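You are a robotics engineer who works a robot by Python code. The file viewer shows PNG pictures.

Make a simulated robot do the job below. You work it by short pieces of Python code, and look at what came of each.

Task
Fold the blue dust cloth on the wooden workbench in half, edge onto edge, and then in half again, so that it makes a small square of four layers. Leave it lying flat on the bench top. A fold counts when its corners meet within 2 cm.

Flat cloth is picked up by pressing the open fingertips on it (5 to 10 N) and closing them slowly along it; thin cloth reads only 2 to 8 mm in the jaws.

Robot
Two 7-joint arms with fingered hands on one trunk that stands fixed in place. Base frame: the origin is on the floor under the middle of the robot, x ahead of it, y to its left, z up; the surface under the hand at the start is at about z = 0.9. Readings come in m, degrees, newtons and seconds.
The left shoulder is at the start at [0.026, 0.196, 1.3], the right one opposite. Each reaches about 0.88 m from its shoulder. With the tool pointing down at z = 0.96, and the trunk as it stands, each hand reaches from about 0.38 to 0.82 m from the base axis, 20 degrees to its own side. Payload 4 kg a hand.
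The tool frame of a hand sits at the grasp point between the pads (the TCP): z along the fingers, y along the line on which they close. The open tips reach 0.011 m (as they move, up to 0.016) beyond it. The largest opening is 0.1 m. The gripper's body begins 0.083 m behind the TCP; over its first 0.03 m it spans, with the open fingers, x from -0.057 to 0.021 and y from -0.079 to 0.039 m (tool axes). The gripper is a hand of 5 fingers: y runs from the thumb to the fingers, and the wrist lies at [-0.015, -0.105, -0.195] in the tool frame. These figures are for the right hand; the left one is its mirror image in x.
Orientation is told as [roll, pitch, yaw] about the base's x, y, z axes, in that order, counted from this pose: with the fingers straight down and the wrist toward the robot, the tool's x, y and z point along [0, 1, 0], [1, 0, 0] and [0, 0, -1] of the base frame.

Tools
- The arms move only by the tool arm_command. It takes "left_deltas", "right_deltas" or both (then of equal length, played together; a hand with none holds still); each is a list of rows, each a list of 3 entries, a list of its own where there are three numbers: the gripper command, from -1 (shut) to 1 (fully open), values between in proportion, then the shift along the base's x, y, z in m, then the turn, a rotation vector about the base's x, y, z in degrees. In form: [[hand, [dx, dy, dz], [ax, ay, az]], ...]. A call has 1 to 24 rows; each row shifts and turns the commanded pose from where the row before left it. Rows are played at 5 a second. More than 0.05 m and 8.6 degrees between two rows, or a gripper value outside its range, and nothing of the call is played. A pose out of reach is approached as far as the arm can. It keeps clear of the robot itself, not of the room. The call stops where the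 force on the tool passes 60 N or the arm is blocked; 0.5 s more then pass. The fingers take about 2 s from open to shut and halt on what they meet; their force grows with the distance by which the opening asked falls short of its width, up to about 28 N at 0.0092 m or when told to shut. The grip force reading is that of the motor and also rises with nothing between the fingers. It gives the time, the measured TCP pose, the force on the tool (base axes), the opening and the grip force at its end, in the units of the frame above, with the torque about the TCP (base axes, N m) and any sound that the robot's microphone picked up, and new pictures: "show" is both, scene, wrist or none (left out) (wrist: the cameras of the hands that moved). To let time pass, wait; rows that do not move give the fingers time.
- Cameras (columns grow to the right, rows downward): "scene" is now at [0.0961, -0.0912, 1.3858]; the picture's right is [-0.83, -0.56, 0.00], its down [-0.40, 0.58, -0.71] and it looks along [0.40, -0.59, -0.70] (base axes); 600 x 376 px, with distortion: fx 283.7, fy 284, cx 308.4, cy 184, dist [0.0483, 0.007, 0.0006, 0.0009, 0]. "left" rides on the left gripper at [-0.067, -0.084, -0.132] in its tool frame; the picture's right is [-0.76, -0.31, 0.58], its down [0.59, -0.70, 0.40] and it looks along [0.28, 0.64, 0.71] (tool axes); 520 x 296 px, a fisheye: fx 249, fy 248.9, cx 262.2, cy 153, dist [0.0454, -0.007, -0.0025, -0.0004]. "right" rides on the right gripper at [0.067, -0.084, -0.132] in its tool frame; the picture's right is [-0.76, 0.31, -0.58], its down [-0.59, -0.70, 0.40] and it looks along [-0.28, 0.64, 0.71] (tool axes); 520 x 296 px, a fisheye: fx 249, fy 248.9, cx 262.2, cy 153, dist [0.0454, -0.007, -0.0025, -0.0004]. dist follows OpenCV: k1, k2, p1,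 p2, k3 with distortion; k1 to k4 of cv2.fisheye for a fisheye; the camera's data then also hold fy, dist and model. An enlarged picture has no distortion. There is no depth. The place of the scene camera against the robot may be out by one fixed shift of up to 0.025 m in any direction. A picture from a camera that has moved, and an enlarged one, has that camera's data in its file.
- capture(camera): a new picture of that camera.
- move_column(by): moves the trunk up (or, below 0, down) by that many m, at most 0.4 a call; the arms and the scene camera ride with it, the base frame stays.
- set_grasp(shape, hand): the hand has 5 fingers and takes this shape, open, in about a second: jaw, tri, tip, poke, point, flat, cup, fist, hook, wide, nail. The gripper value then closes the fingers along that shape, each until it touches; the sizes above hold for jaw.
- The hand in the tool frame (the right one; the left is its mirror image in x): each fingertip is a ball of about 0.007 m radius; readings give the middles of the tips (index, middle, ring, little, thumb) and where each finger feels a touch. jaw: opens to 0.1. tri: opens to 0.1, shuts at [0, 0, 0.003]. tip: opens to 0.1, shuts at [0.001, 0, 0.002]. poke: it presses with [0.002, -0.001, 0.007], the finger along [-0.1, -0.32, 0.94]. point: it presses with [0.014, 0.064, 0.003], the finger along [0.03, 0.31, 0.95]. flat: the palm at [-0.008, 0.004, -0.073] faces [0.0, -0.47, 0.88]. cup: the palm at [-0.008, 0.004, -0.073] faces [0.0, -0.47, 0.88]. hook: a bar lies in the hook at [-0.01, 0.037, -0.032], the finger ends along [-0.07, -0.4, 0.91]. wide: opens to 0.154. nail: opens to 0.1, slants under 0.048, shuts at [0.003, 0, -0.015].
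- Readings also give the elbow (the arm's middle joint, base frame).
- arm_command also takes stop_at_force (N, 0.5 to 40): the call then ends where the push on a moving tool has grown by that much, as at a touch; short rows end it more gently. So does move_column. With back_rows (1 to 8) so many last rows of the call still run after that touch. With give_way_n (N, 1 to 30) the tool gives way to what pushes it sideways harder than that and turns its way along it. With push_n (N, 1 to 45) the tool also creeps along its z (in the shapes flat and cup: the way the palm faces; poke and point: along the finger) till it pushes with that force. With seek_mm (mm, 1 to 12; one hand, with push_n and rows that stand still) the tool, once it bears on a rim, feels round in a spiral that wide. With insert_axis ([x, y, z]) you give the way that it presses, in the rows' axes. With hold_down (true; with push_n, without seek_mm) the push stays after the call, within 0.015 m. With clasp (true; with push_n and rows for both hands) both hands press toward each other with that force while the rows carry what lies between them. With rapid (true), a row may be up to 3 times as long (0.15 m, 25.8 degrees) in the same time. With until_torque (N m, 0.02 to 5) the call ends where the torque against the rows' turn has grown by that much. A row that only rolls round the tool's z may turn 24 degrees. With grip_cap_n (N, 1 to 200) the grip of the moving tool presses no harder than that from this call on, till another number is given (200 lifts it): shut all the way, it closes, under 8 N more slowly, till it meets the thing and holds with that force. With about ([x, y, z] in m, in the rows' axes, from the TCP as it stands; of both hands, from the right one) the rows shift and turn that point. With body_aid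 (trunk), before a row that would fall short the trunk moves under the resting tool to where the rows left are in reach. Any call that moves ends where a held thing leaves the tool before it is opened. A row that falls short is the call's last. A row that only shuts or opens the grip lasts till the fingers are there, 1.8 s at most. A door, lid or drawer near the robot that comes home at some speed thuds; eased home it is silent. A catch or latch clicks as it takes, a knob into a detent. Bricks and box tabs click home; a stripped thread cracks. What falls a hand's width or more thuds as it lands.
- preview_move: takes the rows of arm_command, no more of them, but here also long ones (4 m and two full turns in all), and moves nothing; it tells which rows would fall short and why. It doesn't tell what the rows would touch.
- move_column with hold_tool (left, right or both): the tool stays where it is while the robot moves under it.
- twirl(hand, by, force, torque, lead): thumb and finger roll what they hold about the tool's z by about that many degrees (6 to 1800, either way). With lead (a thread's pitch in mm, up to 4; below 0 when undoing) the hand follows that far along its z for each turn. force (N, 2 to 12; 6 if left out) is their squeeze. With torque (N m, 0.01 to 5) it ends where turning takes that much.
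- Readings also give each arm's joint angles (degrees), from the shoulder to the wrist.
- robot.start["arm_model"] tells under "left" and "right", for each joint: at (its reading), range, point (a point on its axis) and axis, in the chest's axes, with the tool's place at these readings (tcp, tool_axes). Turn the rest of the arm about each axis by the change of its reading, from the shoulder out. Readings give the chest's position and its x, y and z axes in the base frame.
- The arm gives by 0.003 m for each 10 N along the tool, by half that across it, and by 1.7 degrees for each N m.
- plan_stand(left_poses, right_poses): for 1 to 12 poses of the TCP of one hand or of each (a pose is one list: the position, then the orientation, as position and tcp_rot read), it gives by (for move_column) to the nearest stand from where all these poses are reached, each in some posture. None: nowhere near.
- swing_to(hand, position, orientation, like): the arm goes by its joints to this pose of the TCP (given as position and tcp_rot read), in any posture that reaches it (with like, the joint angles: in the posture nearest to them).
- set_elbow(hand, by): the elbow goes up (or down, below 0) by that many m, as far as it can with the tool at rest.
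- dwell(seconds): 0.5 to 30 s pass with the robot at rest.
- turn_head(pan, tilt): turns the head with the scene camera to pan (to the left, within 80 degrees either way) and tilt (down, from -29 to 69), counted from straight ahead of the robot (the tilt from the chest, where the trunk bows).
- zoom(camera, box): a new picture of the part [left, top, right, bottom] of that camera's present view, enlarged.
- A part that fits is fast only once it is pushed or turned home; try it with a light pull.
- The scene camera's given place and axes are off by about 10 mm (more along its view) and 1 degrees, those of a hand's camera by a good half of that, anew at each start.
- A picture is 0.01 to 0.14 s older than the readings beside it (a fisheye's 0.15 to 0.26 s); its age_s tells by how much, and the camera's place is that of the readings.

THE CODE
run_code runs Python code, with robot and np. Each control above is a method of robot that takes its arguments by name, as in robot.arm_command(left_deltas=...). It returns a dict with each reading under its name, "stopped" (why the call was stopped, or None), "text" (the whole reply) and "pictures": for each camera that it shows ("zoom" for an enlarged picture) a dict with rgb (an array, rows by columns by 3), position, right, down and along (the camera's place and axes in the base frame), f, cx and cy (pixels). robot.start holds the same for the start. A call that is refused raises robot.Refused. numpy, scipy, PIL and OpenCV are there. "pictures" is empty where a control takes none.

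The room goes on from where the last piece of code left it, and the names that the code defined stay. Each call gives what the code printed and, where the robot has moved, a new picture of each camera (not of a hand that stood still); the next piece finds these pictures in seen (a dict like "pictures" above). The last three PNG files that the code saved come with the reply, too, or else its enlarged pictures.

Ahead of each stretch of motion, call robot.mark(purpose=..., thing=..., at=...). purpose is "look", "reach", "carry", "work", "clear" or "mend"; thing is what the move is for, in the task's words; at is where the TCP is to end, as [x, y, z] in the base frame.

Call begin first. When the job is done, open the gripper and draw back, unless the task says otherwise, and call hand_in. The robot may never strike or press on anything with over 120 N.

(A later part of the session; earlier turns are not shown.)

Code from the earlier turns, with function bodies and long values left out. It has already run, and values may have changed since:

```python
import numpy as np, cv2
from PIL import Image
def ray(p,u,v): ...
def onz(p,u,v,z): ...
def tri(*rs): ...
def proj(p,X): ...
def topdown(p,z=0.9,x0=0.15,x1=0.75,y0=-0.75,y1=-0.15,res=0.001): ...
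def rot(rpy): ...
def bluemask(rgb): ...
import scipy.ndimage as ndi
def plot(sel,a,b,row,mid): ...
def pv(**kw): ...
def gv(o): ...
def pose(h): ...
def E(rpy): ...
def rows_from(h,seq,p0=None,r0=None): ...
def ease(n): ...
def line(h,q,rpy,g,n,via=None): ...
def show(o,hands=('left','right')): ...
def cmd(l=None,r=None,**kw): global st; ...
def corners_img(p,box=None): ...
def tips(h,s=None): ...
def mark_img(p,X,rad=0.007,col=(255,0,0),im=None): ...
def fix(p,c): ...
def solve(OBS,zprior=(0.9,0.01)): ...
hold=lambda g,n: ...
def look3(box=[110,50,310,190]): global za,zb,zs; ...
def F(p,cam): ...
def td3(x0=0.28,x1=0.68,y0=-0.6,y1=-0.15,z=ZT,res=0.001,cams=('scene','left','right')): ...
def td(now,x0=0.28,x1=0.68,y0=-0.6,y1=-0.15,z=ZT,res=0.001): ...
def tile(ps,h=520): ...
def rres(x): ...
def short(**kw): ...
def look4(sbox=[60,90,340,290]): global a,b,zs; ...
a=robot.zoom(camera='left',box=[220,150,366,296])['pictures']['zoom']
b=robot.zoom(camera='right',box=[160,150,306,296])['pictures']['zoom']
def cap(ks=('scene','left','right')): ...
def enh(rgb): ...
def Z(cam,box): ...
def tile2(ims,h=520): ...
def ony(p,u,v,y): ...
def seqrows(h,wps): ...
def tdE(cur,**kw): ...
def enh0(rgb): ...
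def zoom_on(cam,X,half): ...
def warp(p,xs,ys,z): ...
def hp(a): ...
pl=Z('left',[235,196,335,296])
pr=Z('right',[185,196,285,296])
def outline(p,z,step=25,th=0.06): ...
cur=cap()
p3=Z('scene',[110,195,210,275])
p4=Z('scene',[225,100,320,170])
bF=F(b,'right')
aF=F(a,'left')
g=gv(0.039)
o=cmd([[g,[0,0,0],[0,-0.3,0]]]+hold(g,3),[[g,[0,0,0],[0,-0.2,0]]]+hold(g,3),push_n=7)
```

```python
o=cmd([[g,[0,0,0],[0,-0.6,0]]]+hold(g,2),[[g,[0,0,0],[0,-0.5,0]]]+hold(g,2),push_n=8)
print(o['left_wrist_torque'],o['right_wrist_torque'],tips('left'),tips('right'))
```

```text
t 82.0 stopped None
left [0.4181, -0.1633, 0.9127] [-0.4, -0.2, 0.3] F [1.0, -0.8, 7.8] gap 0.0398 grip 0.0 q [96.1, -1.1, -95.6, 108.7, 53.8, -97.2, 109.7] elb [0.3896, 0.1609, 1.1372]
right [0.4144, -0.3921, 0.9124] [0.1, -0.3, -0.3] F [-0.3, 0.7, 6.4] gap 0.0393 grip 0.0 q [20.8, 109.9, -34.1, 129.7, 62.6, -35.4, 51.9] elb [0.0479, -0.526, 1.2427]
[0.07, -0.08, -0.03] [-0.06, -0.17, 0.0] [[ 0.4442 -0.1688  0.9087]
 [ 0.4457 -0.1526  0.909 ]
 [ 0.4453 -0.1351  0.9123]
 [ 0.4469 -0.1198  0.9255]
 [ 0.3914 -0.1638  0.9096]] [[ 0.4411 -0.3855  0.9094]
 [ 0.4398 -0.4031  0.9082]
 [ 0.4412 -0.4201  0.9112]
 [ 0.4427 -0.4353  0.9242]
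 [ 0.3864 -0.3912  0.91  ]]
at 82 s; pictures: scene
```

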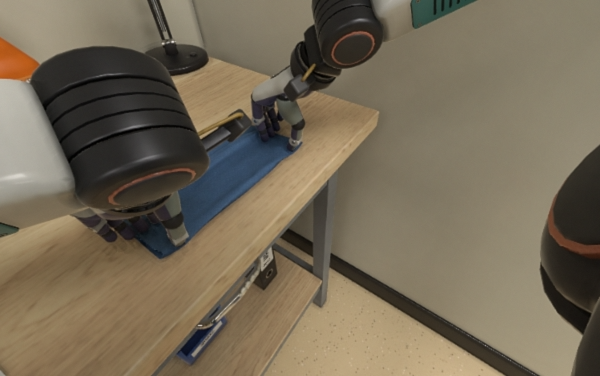

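```python
o=cmd([[g,[0,0,0],[0,-0.2,0]],[g,[0,0,0],[0,0,0]]],[[g,[0,0,0],[0,-0.8,0]],[g,[0,0,0],[0,0,0]]],push_n=8)
print(o['left_wrist_torque'],o['right_wrist_torque'])
ops=[0.035,0.031,0.027,0.023,0.019]
if not o['stopped']:
    o=cmd([[gv(a),[0,0,0],[0,0,0]] for a in ops],[[gv(a),[0,0,0],[0,0,0]] for a in ops],push_n=8)
print(o['left_wrist_torque'],o['right_wrist_torque'],tips('left'),tips('right'))
def look5(lb=[110,195,210,275],rb=[225,100,320,170]):
    global pl,pr,p3,p4
    pl=Z('left',[200,130,350,280]); pr=Z('right',[180,130,330,280]); p3=Z('scene',lb); p4=Z('scene',rb)
    Image.fromarray(tile2([p['rgb'] for p in (pl,pr)])).save('a.png')
    Image.fromarray(tile2([p['rgb'] for p in (p3,p4)],450)).save('b.png')
look5()
```

```text
t 82.7 stopped None
left [0.4185, -0.1631, 0.9127] [-0.5, -0.5, 0.6] F [1.3, 0.7, 9.2] gap 0.0399 grip 0.0 q [96.1, -1.1, -95.7, 108.8, 53.5, -97.4, 110.0] elb [0.3912, 0.1604, 1.1391]
right [0.4144, -0.3921, 0.9125] [-0.1, -1.0, -0.3] F [-0.4, -1.2, 7.1] gap 0.0393 grip 0.1 q [21.5, 110.0, -35.0, 130.0, 61.1, -34.9, 53.0] elb [0.047, -0.5257, 1.2414]
[0.07, -0.11, 0.05] [-0.05, 0.05, 0.01]
t 84.8 stopped None
left [0.4196, -0.162, 0.9113] [-0.4, -0.5, 0.4] F [1.4, 0.0, 8.5] gap 0.0202 grip 0.0 q [96.0, -1.1, -95.7, 108.9, 53.4, -97.4, 110.0] elb [0.3912, 0.1604, 1.1391]
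right [0.416, -0.3923, 0.9123] [0.0, -1.2, -0.3] F [1.6, -0.5, 10.1] gap 0.0211 grip 2.1 q [21.7, 109.9, -35.3, 130.0, 60.5, -34.6, 53.2] elb [0.0381, -0.5245, 1.2394]
[0.06, -0.03, 0.0] [-0.03, 0.01, 0.02] [[ 0.4369 -0.1679  0.9084]
 [ 0.4349 -0.1505  0.9081]
 [ 0.4368 -0.1335  0.9103]
 [ 0.4379 -0.1191  0.9227]
 [ 0.4037 -0.1622  0.9093]] [[ 0.4323 -0.3863  0.9097]
 [ 0.4302 -0.404   0.9089]
 [ 0.4329 -0.4205  0.9114]
 [ 0.4332 -0.4355  0.9248]
 [ 0.401  -0.3916  0.9091]]
at 85 s; pictures: scene, right, left, a.png, b.png
```

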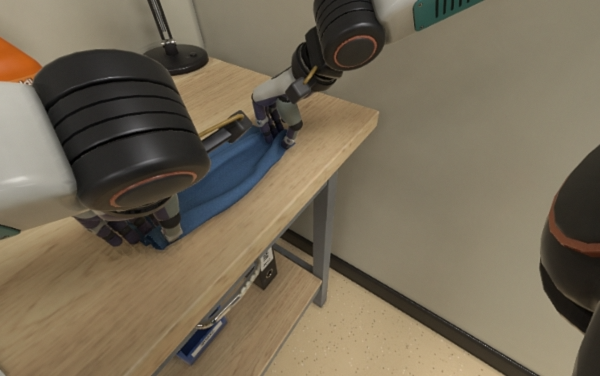

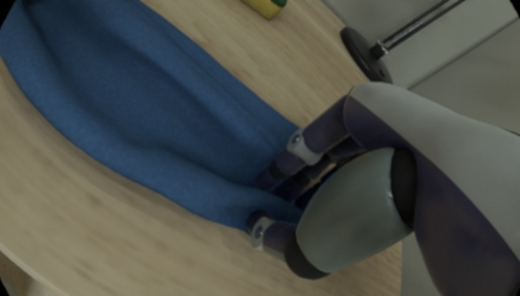

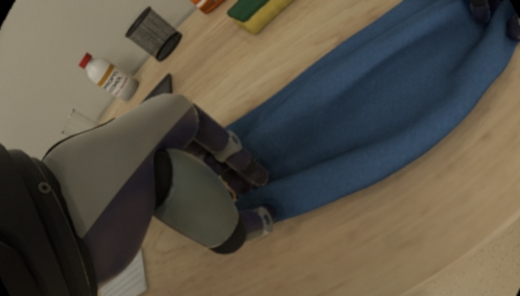

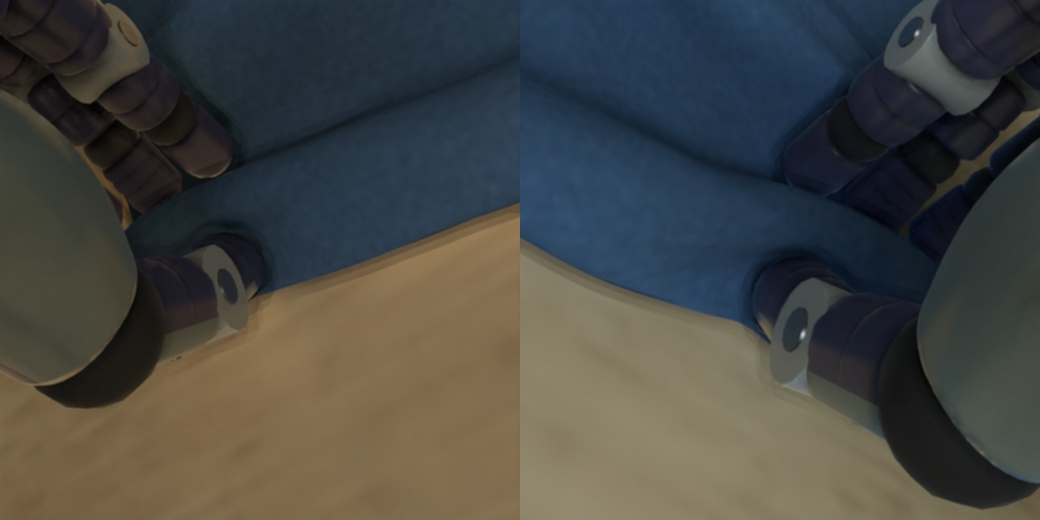

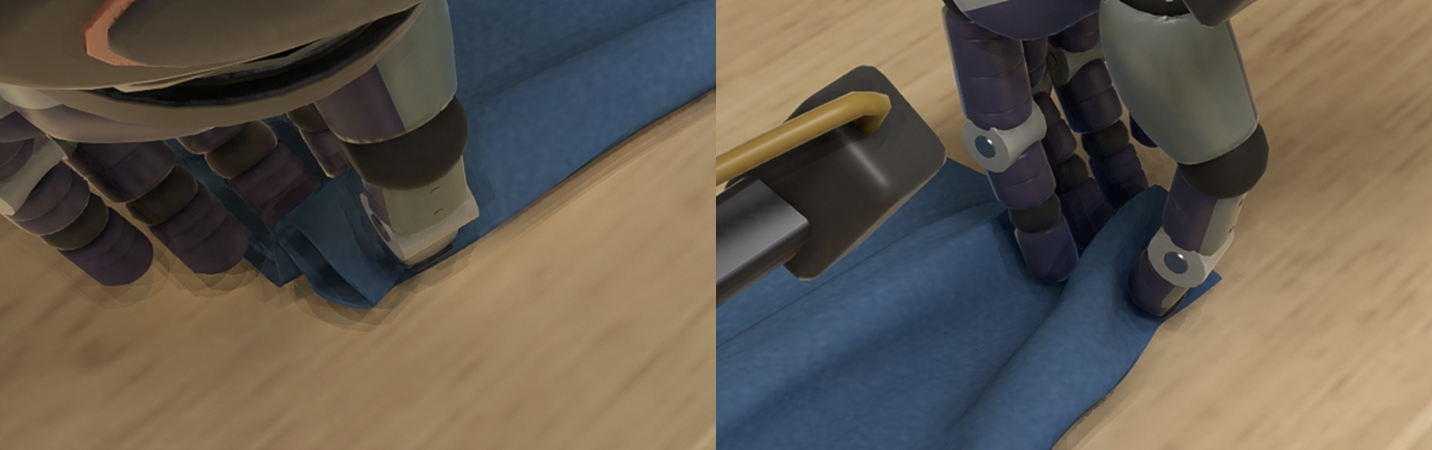

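```python
ops=[0.015,0.011,0.007,0.003,0,0,0]
o=cmd([[gv(a),[0,0,0],[0,0,0]] for a in ops],[[gv(a),[0,0,0],[0,0,0]] for a in ops],push_n=6)
print(o['left_fingertips'],o['right_fingertips'])
if not o['stopped']:
    robot.mark(purpose='mend',thing='lift the folded blue dust cloth by its crease',at=[0.43,-0.392,0.945])
    l=[[-1,[0.003,0,0.009],[0,0,0]] for _ in range(4)]
    o=cmd(l,[list(x) for x in l])
print(o['left_fingertips'],o['right_fingertips'])
look5([80,170,200,275],[215,75,320,170])
```

```text
t 86.8 stopped None
left [0.419, -0.1627, 0.9112] [-0.4, -0.5, 0.4] F [2.5, -0.9, 6.8] gap 0.0095 grip 14.1 q [95.9, -1.1, -95.8, 108.7, 53.3, -97.4, 109.9] elb [0.3926, 0.1587, 1.1358]
right [0.4158, -0.3919, 0.9118] [0.0, -1.2, -0.3] F [1.7, 0.1, 6.8] gap 0.0106 grip 14.1 q [21.6, 109.9, -35.3, 130.1, 60.4, -34.8, 53.4] elb [0.0381, -0.5245, 1.2394]
[[-0.0062, 0.0118, 0.0038], [0.0103, 0.0101, 0.0016], [0.0281, 0.0088, 0.0013], [0.0431, 0.0101, -0.0115], [-0.0006, -0.004, -0.0017]] [[0.0048, 0.0122, 0.0028], [-0.0109, 0.01, 0.0031], [-0.0273, 0.0068, -0.0008], [-0.0423, 0.0091, -0.0113], [0.0007, -0.0045, -0.0007]]
t 88.8 stopped None
left [0.4305, -0.1616, 0.9435] [-0.3, -0.2, 0.4] F [0.2, 0.5, 0.3] gap 0.008 grip 13.9 q [98.2, -0.2, -92.0, 107.4, 56.4, -98.2, 106.3] elb [0.3898, 0.1618, 1.1539]
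right [0.4277, -0.3923, 0.9453] [0.1, -0.7, -0.3] F [0.4, 0.1, 0.2] gap 0.0107 grip 14.0 q [20.5, 111.4, -28.4, 128.4, 70.5, -37.3, 47.2] elb [0.0427, -0.5205, 1.2526]
[[-0.0051, 0.0108, 0.0027], [0.01, 0.009, 0.0032], [0.0276, 0.0071, 0.0012], [0.0425, 0.0084, -0.0116], [-0.001, -0.0044, 0.0006]] [[0.0048, 0.0122, 0.0028], [-0.0106, 0.0106, 0.0023], [-0.0273, 0.0068, -0.0008], [-0.0428, 0.0089, -0.012], [0.0007, -0.0045, -0.0007]]
at 89 s; pictures: scene, right, left, a.png, b.png
```

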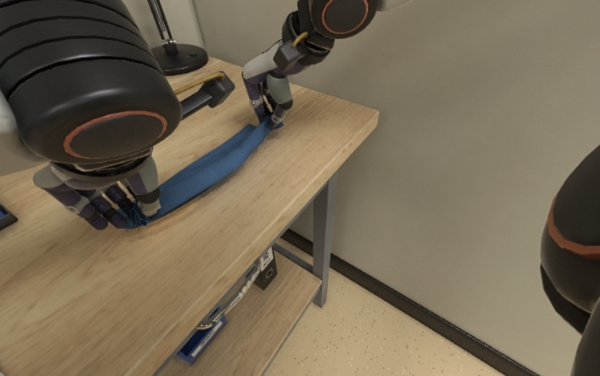

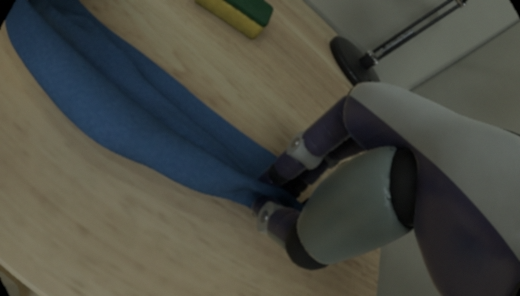

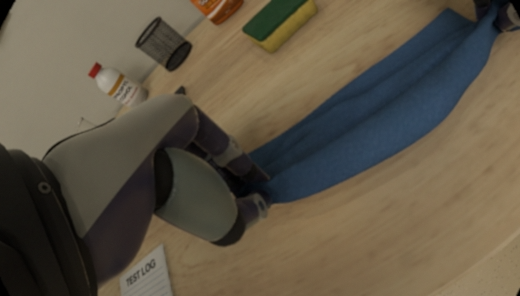

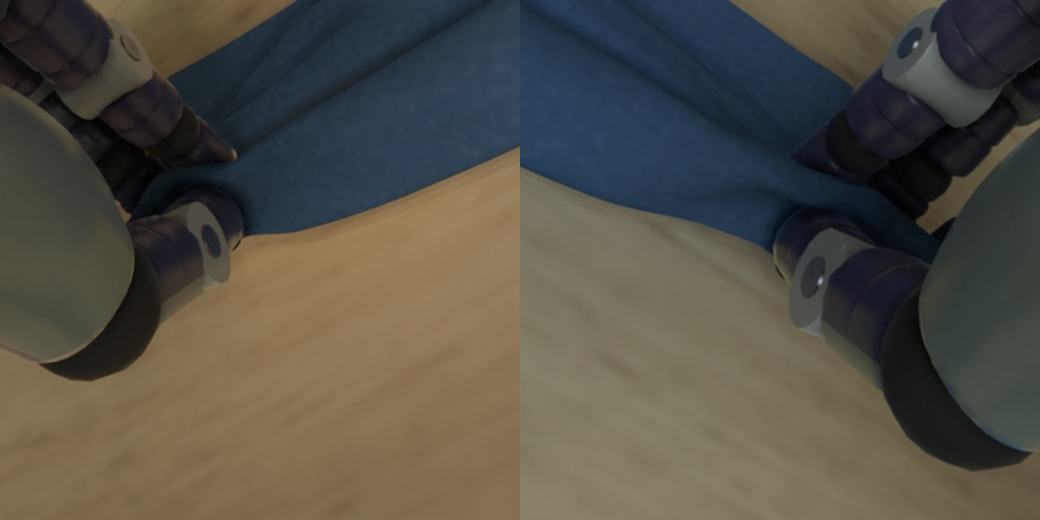

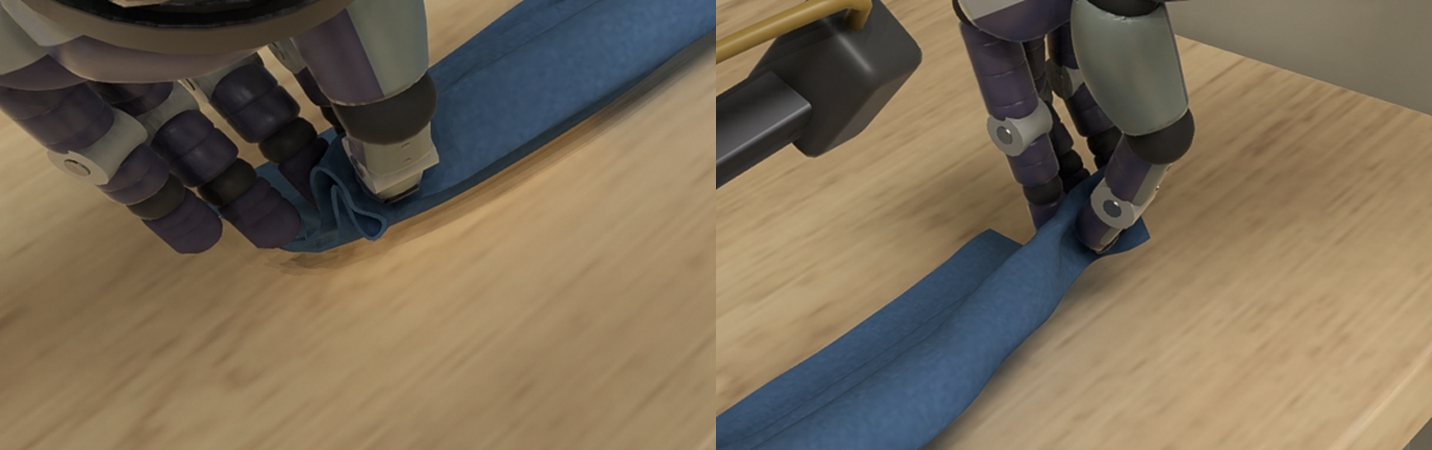

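```python
robot.mark(purpose='mend',thing='let the folded blue dust cloth hang from its crease',at=[0.505,-0.393,1.03])
l=line('left',[0.507,-0.160,1.03],[0,-10,0],-1,7,via=[0.45,-0.161,1.02])
r=line('right',[0.505,-0.393,1.03],[0,-10,0],-1,7,via=[0.448,-0.3925,1.02])
t=short(left_deltas=l,right_deltas=r);print(t)
if 'every row is in reach' in t:
    o=cmd(l,r)
    p3=Z('scene',[50,60,320,260]); p4=Z('scene',[60,110,190,230])
    Image.fromarray(tile2([p['rgb'] for p in (p3,p4)],520)).save('b.png')
    pl=Z('left',[230,0,520,296]); pr=Z('right',[0,0,290,296])
    Image.fromarray(tile2([p['rgb'] for p in (pl,pr)])).save('a.png')
```

```text
every row is in reach
t 90.7 stopped None
left [0.5062, -0.1606, 1.0298] [-0.1, -10.0, 0.0] F [0.5, 0.0, -0.1] gap 0.0079 grip 13.9 q [105.8, 1.2, -88.9, 99.7, 53.8, -95.8, 96.3] elb [0.384, 0.1751, 1.1994]
right [0.5056, -0.3917, 1.0261] [0.0, -9.9, -0.3] F [0.6, -0.1, 0.0] gap 0.0106 grip 14.7 q [7.6, 107.9, -2.8, 119.2, 75.0, -41.6, 43.1] elb [0.0743, -0.5261, 1.244]
at 92 s; pictures: scene, right, left, b.png, a.png
```

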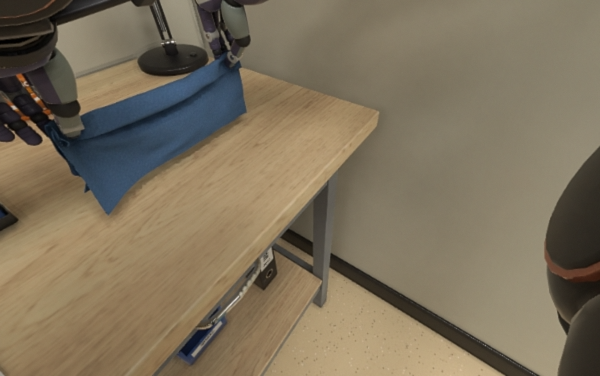

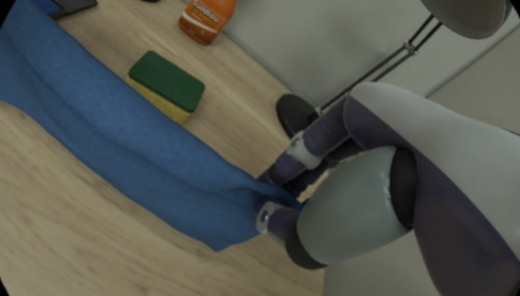

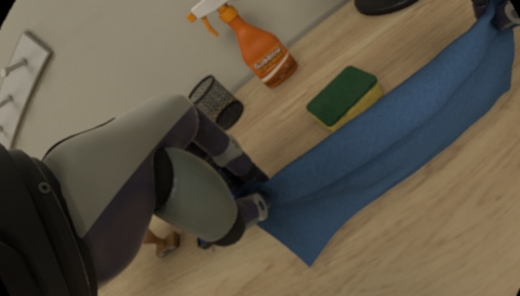

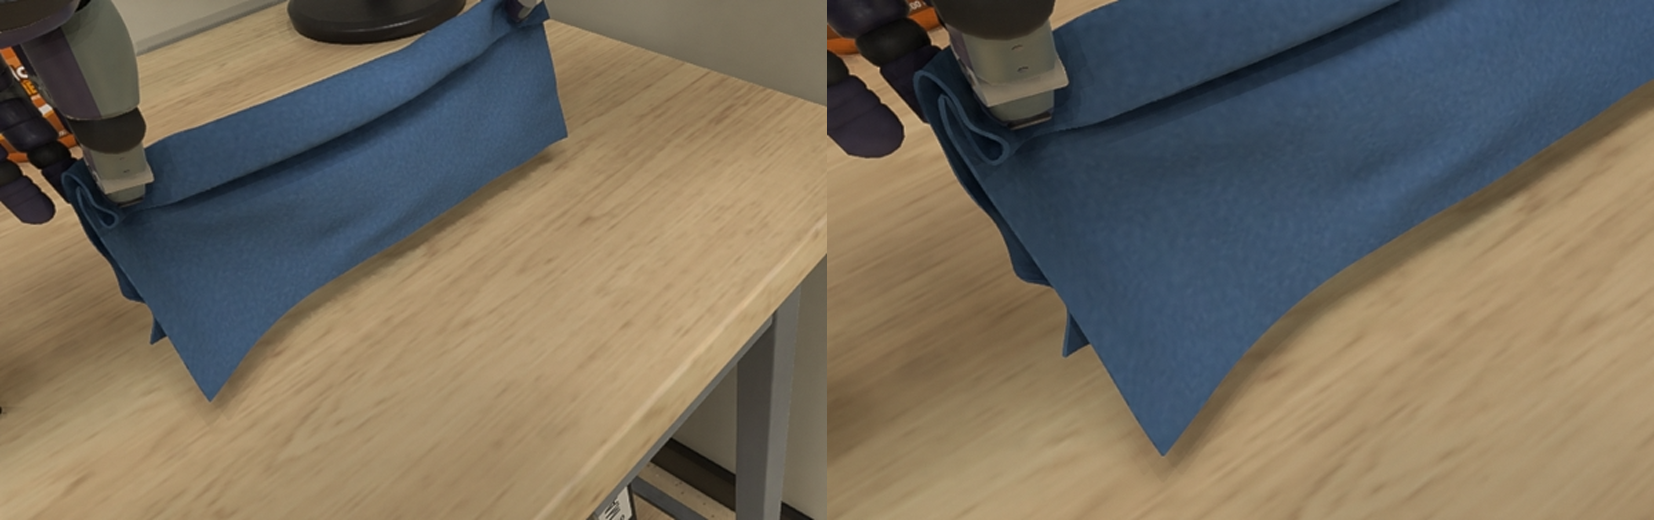

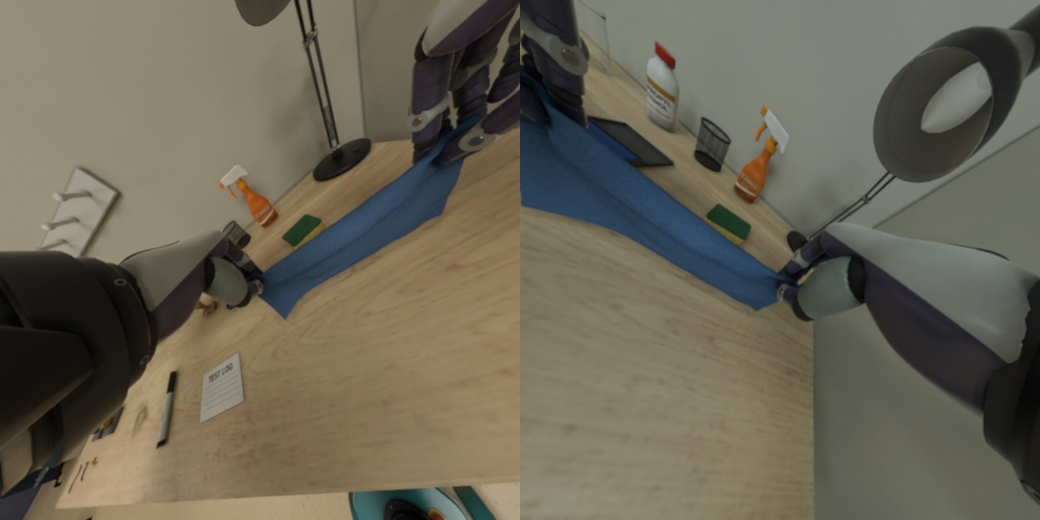

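```python
q1=Z('scene',[55,135,135,220]); q2=Z('scene',[195,45,275,130])
Image.fromarray(tile2([cv2.resize(p['rgb'],None,fx=2,fy=2,interpolation=cv2.INTER_CUBIC) for p in (q1,q2)],754)).save('b.png')
k=p4['rgb'].shape[0]/520
def onx(p,u,v,x):
    o,d=ray(p,u,v); return o+d*(x-o[0])/d[0]
print('lower D',tri(ray(p4,(1162-827)*k,456*k),ray(pl,286,319)))
for n,q in [('upper corner',(1065,355)),('kink',(1020,280)),('k2',(1068,312))]:
    print(n,[onx(p4,(q[0]-827)*k,q[1]*k,x) for x in (0.50,0.515,0.53)])
k3=p3['rgb'].shape[0]/520
print('lower C',tri(ray(p3,567*k3,137*k3),ray(pr,757-520,311),ray(pl,441,214)))
print('mid',[onx(p3,u*k3,v*k3,0.51) for u,v in [(300,300),(400,238),(480,190)]])
```

```text
lower D (array([ 0.4871, -0.1365,  0.9211]), [0.001098373745413102, 0.001098373745413055])
upper corner [array([ 0.5   , -0.1342,  0.9595]), array([ 0.515 , -0.1362,  0.949 ]), array([ 0.53  , -0.1381,  0.9385])]
kink [array([ 0.5   , -0.137 ,  0.9861]), array([ 0.515 , -0.139 ,  0.9767]), array([ 0.53  , -0.1411,  0.9673])]
k2 [array([ 0.5   , -0.1412,  0.9707]), array([ 0.515 , -0.1434,  0.9607]), array([ 0.53  , -0.1457,  0.9506])]
lower C (array([ 0.5086, -0.4176,  0.923 ]), [0.0009740892591763345, 0.001381294693266364, 0.0006683999721167499])
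mid [array([ 0.51  , -0.2034,  0.9269]), array([ 0.51  , -0.2714,  0.9257]), array([ 0.51  , -0.3359,  0.9234])]
at 92 s; pictures: none, as the robot has not moved
```

```python
Image.fromarray(cv2.resize(q1['rgb'],None,fx=2,fy=2,interpolation=cv2.INTER_CUBIC)).save('e1.png')
Image.fromarray(cv2.resize(q2['rgb'],None,fx=1.5,fy=1.5,interpolation=cv2.INTER_CUBIC)).save('e2.png')
```

```text
at 92 s; pictures: e1.png, e2.png
```

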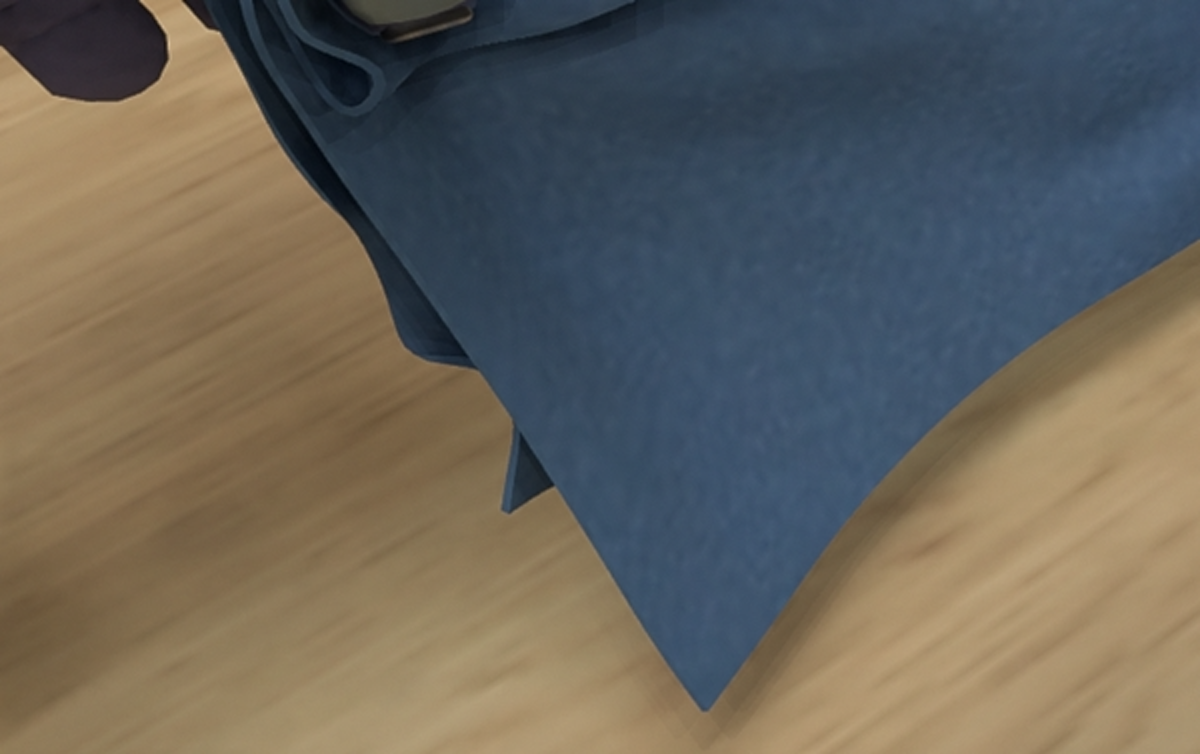

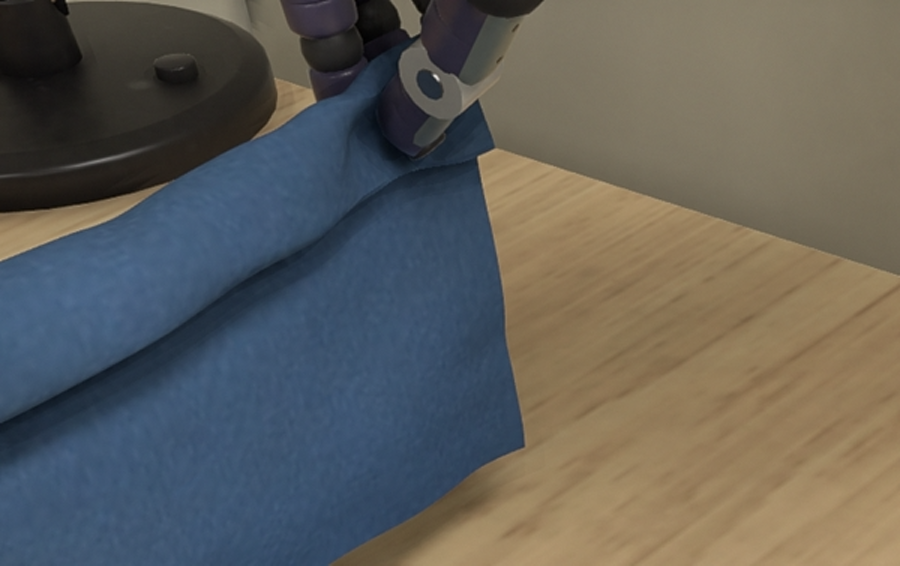

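```python
st=robot.dwell(seconds=2)
q1b=Z('scene',[55,135,135,220])
Image.fromarray(np.hstack([q1['rgb'],q1b['rgb']])).save('e1.png')
print(np.abs(q1['rgb'].astype(int)-q1b['rgb']).mean())
```

```text
1.2189257294429707
at 94 s; pictures: scene, e1.png
```

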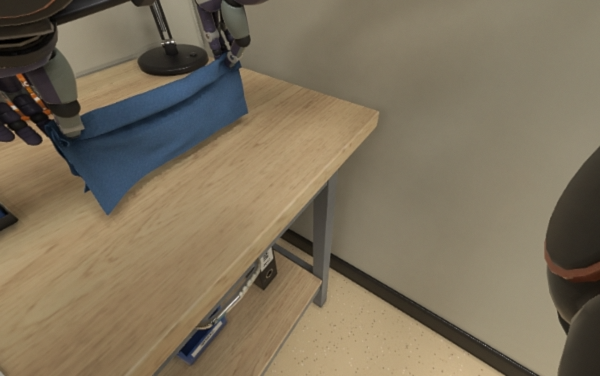

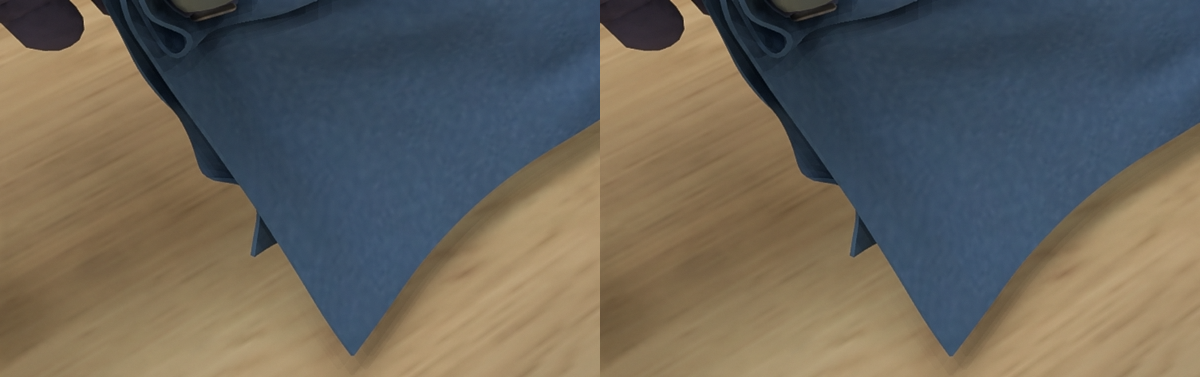

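```python
robot.mark(purpose='mend',thing='lay the folded blue dust cloth down flat',at=[0.40,-0.393,0.925])
path=[(0.499,1.019),(0.486,1.009),(0.470,1.003),(0.454,0.994),(0.439,0.982),(0.425,0.968),(0.412,0.953),(0.403,0.939),(0.400,0.929),(0.402,0.922)]
pit=np.linspace(-10,-0.5,len(path)+1)[1:]
l=rows_from('left',[(-1,[x+0.001,-0.160,z],E([0,p,0])) for (x,z),p in zip(path,pit)])
r=rows_from('right',[(-1,[x,-0.393,z],E([0,p,0])) for (x,z),p in zip(path,pit)])
t=short(left_deltas=l,right_deltas=r);print(t)
if 'every row is in reach' in t:
    o=cmd(l,r)
    pl=Z('left',[220,60,420,260]); pr=Z('right',[120,60,320,260])
    Image.fromarray(tile2([p['rgb'] for p in (pl,pr)])).save('a.png')
    cur=cap(('left','right'))
    Image.fromarray(tdE(cur)).save('td.png')
    p3=Z('scene',[80,185,200,290]); p4=Z('scene',[225,95,330,175])
    Image.fromarray(tile2([p['rgb'] for p in (p3,p4)],450)).save('b.png')
```

```text
every row is in reach
t 96.0 stopped None
left [0.4036, -0.1597, 0.9222] [0.2, -0.3, -0.1] F [-0.9, -1.1, 0.5] gap 0.0079 grip 14.2 q [97.0, -1.2, -94.1, 111.6, 55.3, -100.0, 110.9] elb [0.3884, 0.1592, 1.1433]
right [0.4004, -0.3936, 0.9236] [-0.2, -0.8, 0.4] F [-0.1, 0.4, -0.7] gap 0.0106 grip 13.7 q [27.0, 113.4, -39.4, 132.2, 64.6, -33.7, 50.2] elb [0.0265, -0.5165, 1.2526]
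at 96 s; pictures: scene, right, left, a.png, td.png, b.png
```

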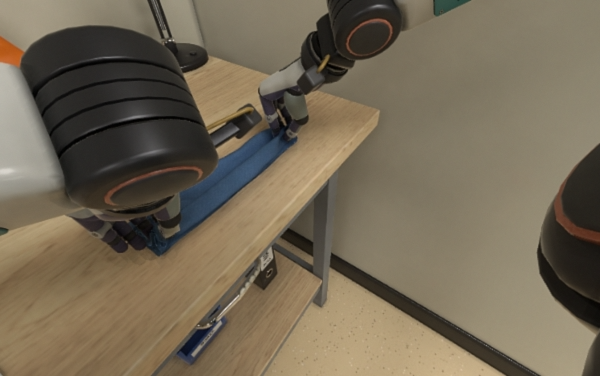

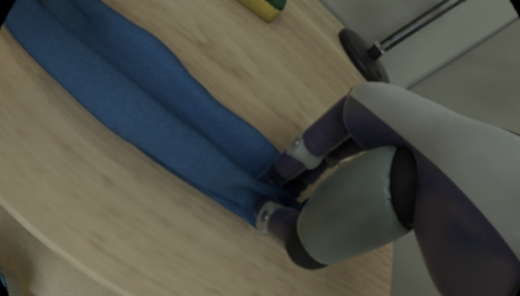

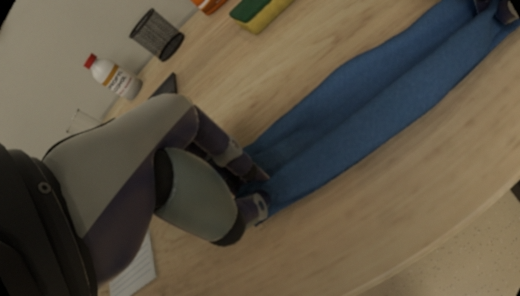

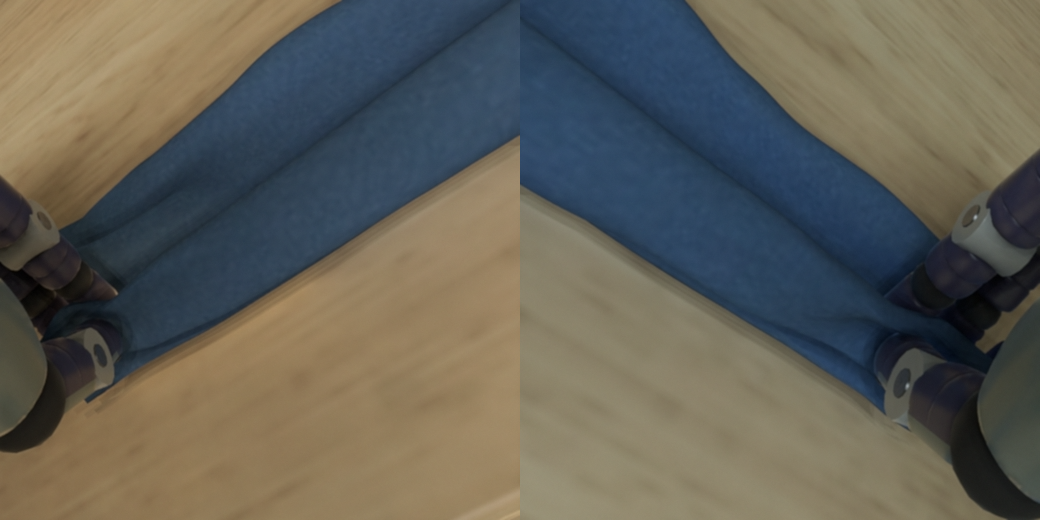

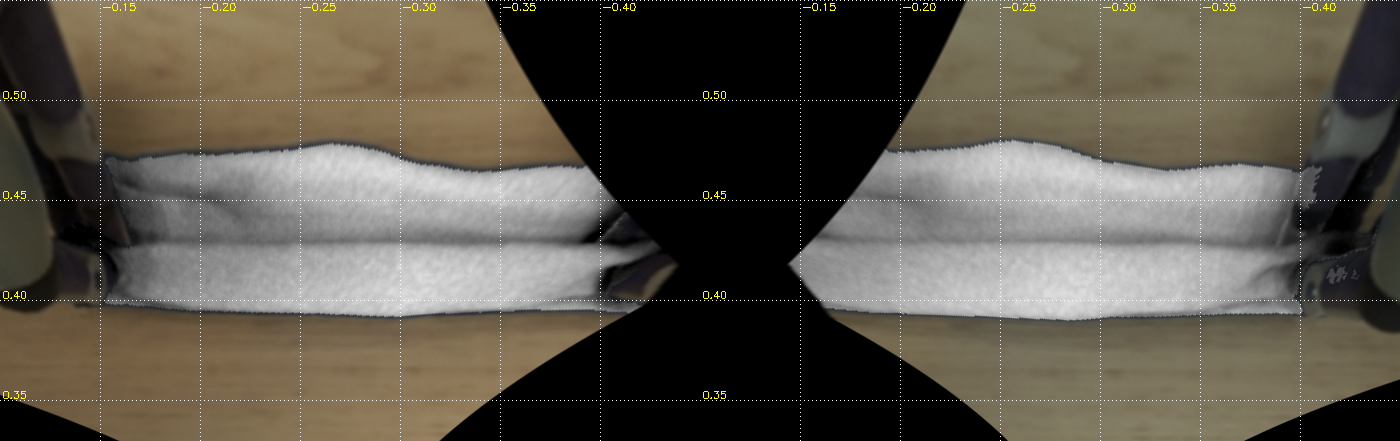

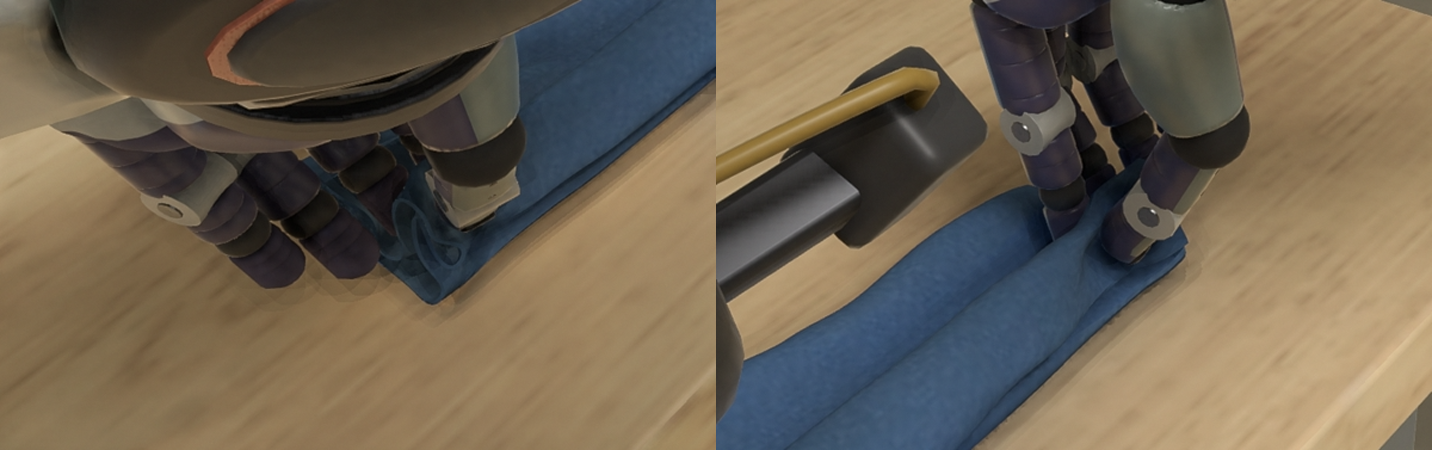

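```python
def profile(yc,xcs,half=55,wy=0.03,zz=np.arange(0.895,0.945,0.0004),x0=None,cams=('left','right')):
    res_=0.0003; ys=np.arange(yc+wy/2,yc-wy/2,-res_); x0=xcs[0]-0.03 if x0 is None else x0
    N=int((xcs[-1]+0.03-x0)/res_)+3; im=np.zeros((len(zz),N),np.float32)
    for xc in xcs:
        pl=zoom_on(cams[0],[xc,yc,0.912],half); pr=zoom_on(cams[1],[xc,yc,0.912],half)
        xs=np.arange(xc-0.026,xc+0.026,res_)
        As=[hp(warp(pl,xs,ys,z)) for z in zz]; best=None
        for dx in np.arange(-0.0018,0.00181,0.0003):
            s_=[]
            for A,z in zip(As,zz):
                B=hp(warp(pr,xs+dx,ys,z)); A=np.clip(A,-4,4);B=np.clip(B,-4,4)
                s_.append(ndi.uniform_filter1d((A*B).mean(1),10)/np.sqrt(ndi.uniform_filter1d((A*A).mean(1),10)*ndi.uniform_filter1d((B*B).mean(1),10)+1e-6))
            s_=np.nan_to_num(np.array(s_)); q=s_.max(0).mean()
            if best is None or q>best[0]: best=(q,s_)
        j=np.round((xs-x0)/res_).astype(int); im[:,j]=np.maximum(im[:,j],best[1])
    out=cv2.resize((np.clip(im[::-1],0,1)*255).astype(np.uint8),(N*2,int(len(zz)*2*4/3)))
    out=np.repeat(out[...,None],3,2).copy()
    for x in np.arange(np.ceil(x0*100)/100,xcs[-1]+0.03,0.01):
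        c=int((x-x0)/res_*2); out[::6,c:c+1]=(255,255,0); cv2.putText(out,'%.2f'%x,(c+2,12),0,0.4,(255,255,0),1)
    for z in np.arange(0.90,zz[-1],0.01):
        r=int((zz[-1]-z)/0.0004*2*4/3); out[r:r+1,::6]=(0,255,255)
    return out
Image.fromarray(np.vstack([profile(y,[0.40,0.44,0.48],wy=0.02) for y in (-0.26,-0.30)])).save('e1.png')
q1=Z('scene',[125,205,185,265])
Image.fromarray(enh(cv2.resize(q1['rgb'],None,fx=1.6,fy=1.6,interpolation=cv2.INTER_CUBIC))).save('e2.png')
```

```text
at 96 s; pictures: e1.png, e2.png
```

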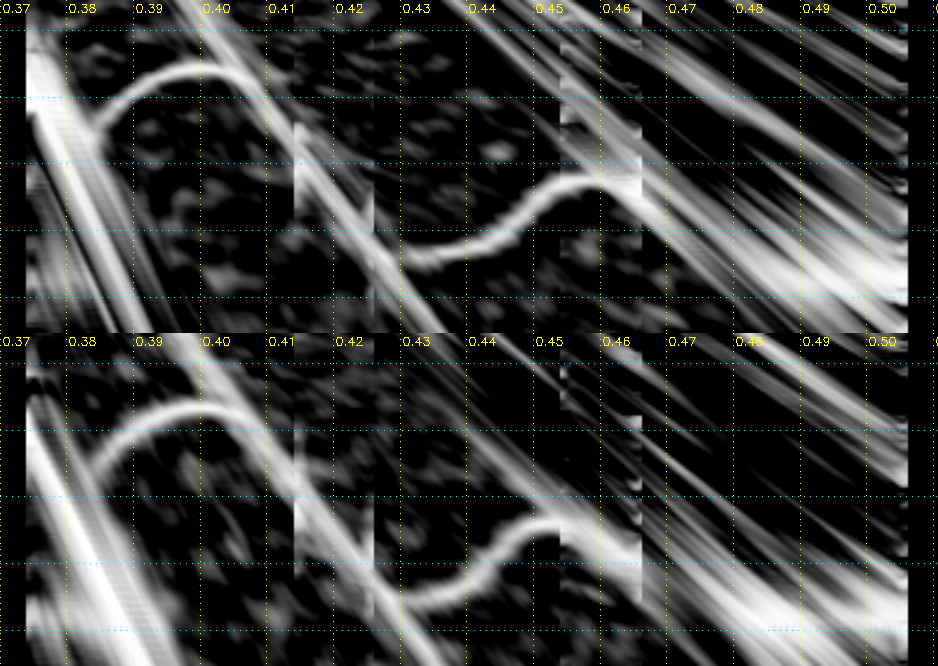

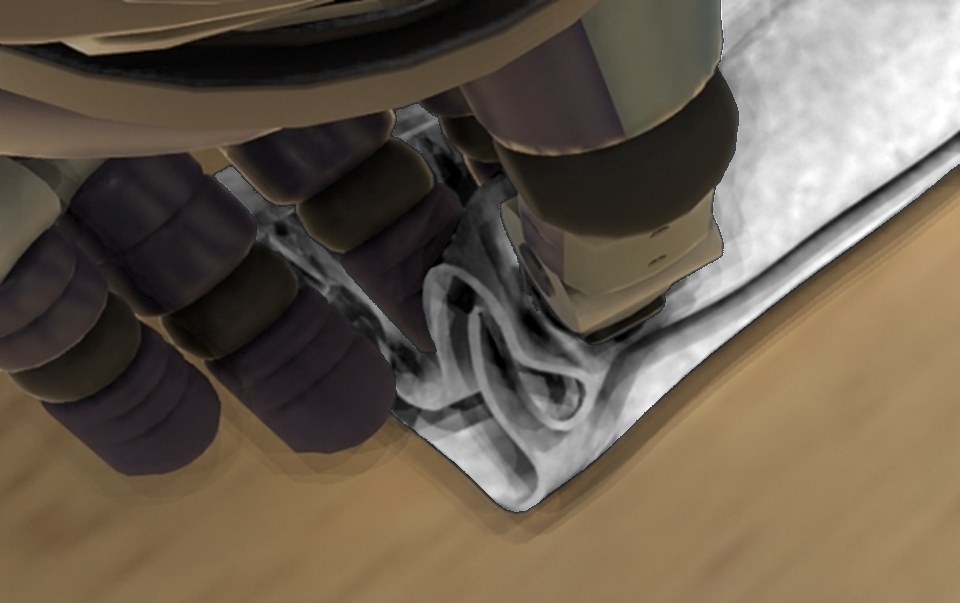

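```python
path=[(0.408,0.934,-5),(0.418,0.950,-12),(0.430,0.964,-19),(0.438,0.971,-26),(0.434,0.968,-30),(0.422,0.958,-32),(0.409,0.947,-32),(0.396,0.937,-32),(0.384,0.928,-30),(0.376,0.922,-25)]
l=rows_from('left',[(-1,[x+0.002,-0.160,z],E([0,p,0])) for x,z,p in path])
r=rows_from('right',[(-1,[x,-0.393,z],E([0,p,0])) for x,z,p in path])
t=short(left_deltas=l,right_deltas=r);print(t)
```

```text
every row is in reach
at 96 s; pictures: scene
```

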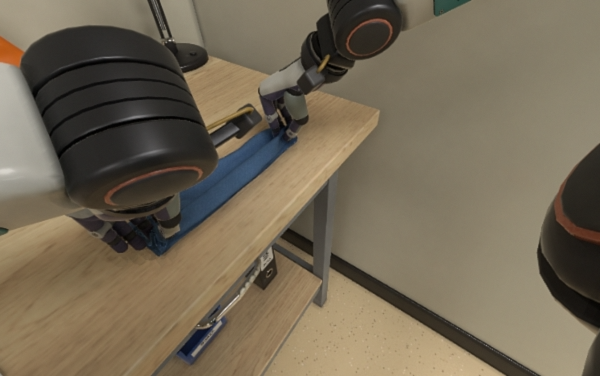

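```python
robot.mark(purpose='mend',thing='lay the folded blue dust cloth down flat',at=[0.376,-0.393,0.922])
o=cmd(l,r)
pl=Z('left',[200,40,420,260]); pr=Z('right',[100,40,320,260])
Image.fromarray(tile2([p['rgb'] for p in (pl,pr)])).save('a.png')
cur=cap(('left','right'))
Image.fromarray(tdE(cur)).save('td.png')
p3=Z('scene',[110,205,220,300]); p4=Z('scene',[235,95,340,175])
Image.fromarray(tile2([p['rgb'] for p in (p3,p4)],450)).save('b.png')
```

```text
t 98.5 stopped None
left [0.3791, -0.1616, 0.923] [0.0, -25.0, -0.1] F [0.7, -0.7, 0.0] gap 0.0075 grip 14.1 q [99.2, -11.6, -107.2, 119.9, 37.5, -114.8, 128.2] elb [0.3767, 0.1002, 1.1547]
right [0.3761, -0.3933, 0.9215] [0.2, -24.9, -0.3] F [0.1, -0.1, -0.6] gap 0.0106 grip 13.8 q [63.6, 116.8, -88.4, 142.1, -5.2, -25.6, 95.7] elb [-0.0599, -0.515, 1.2079]
at 99 s; pictures: scene, right, left, a.png, td.png, b.png
```

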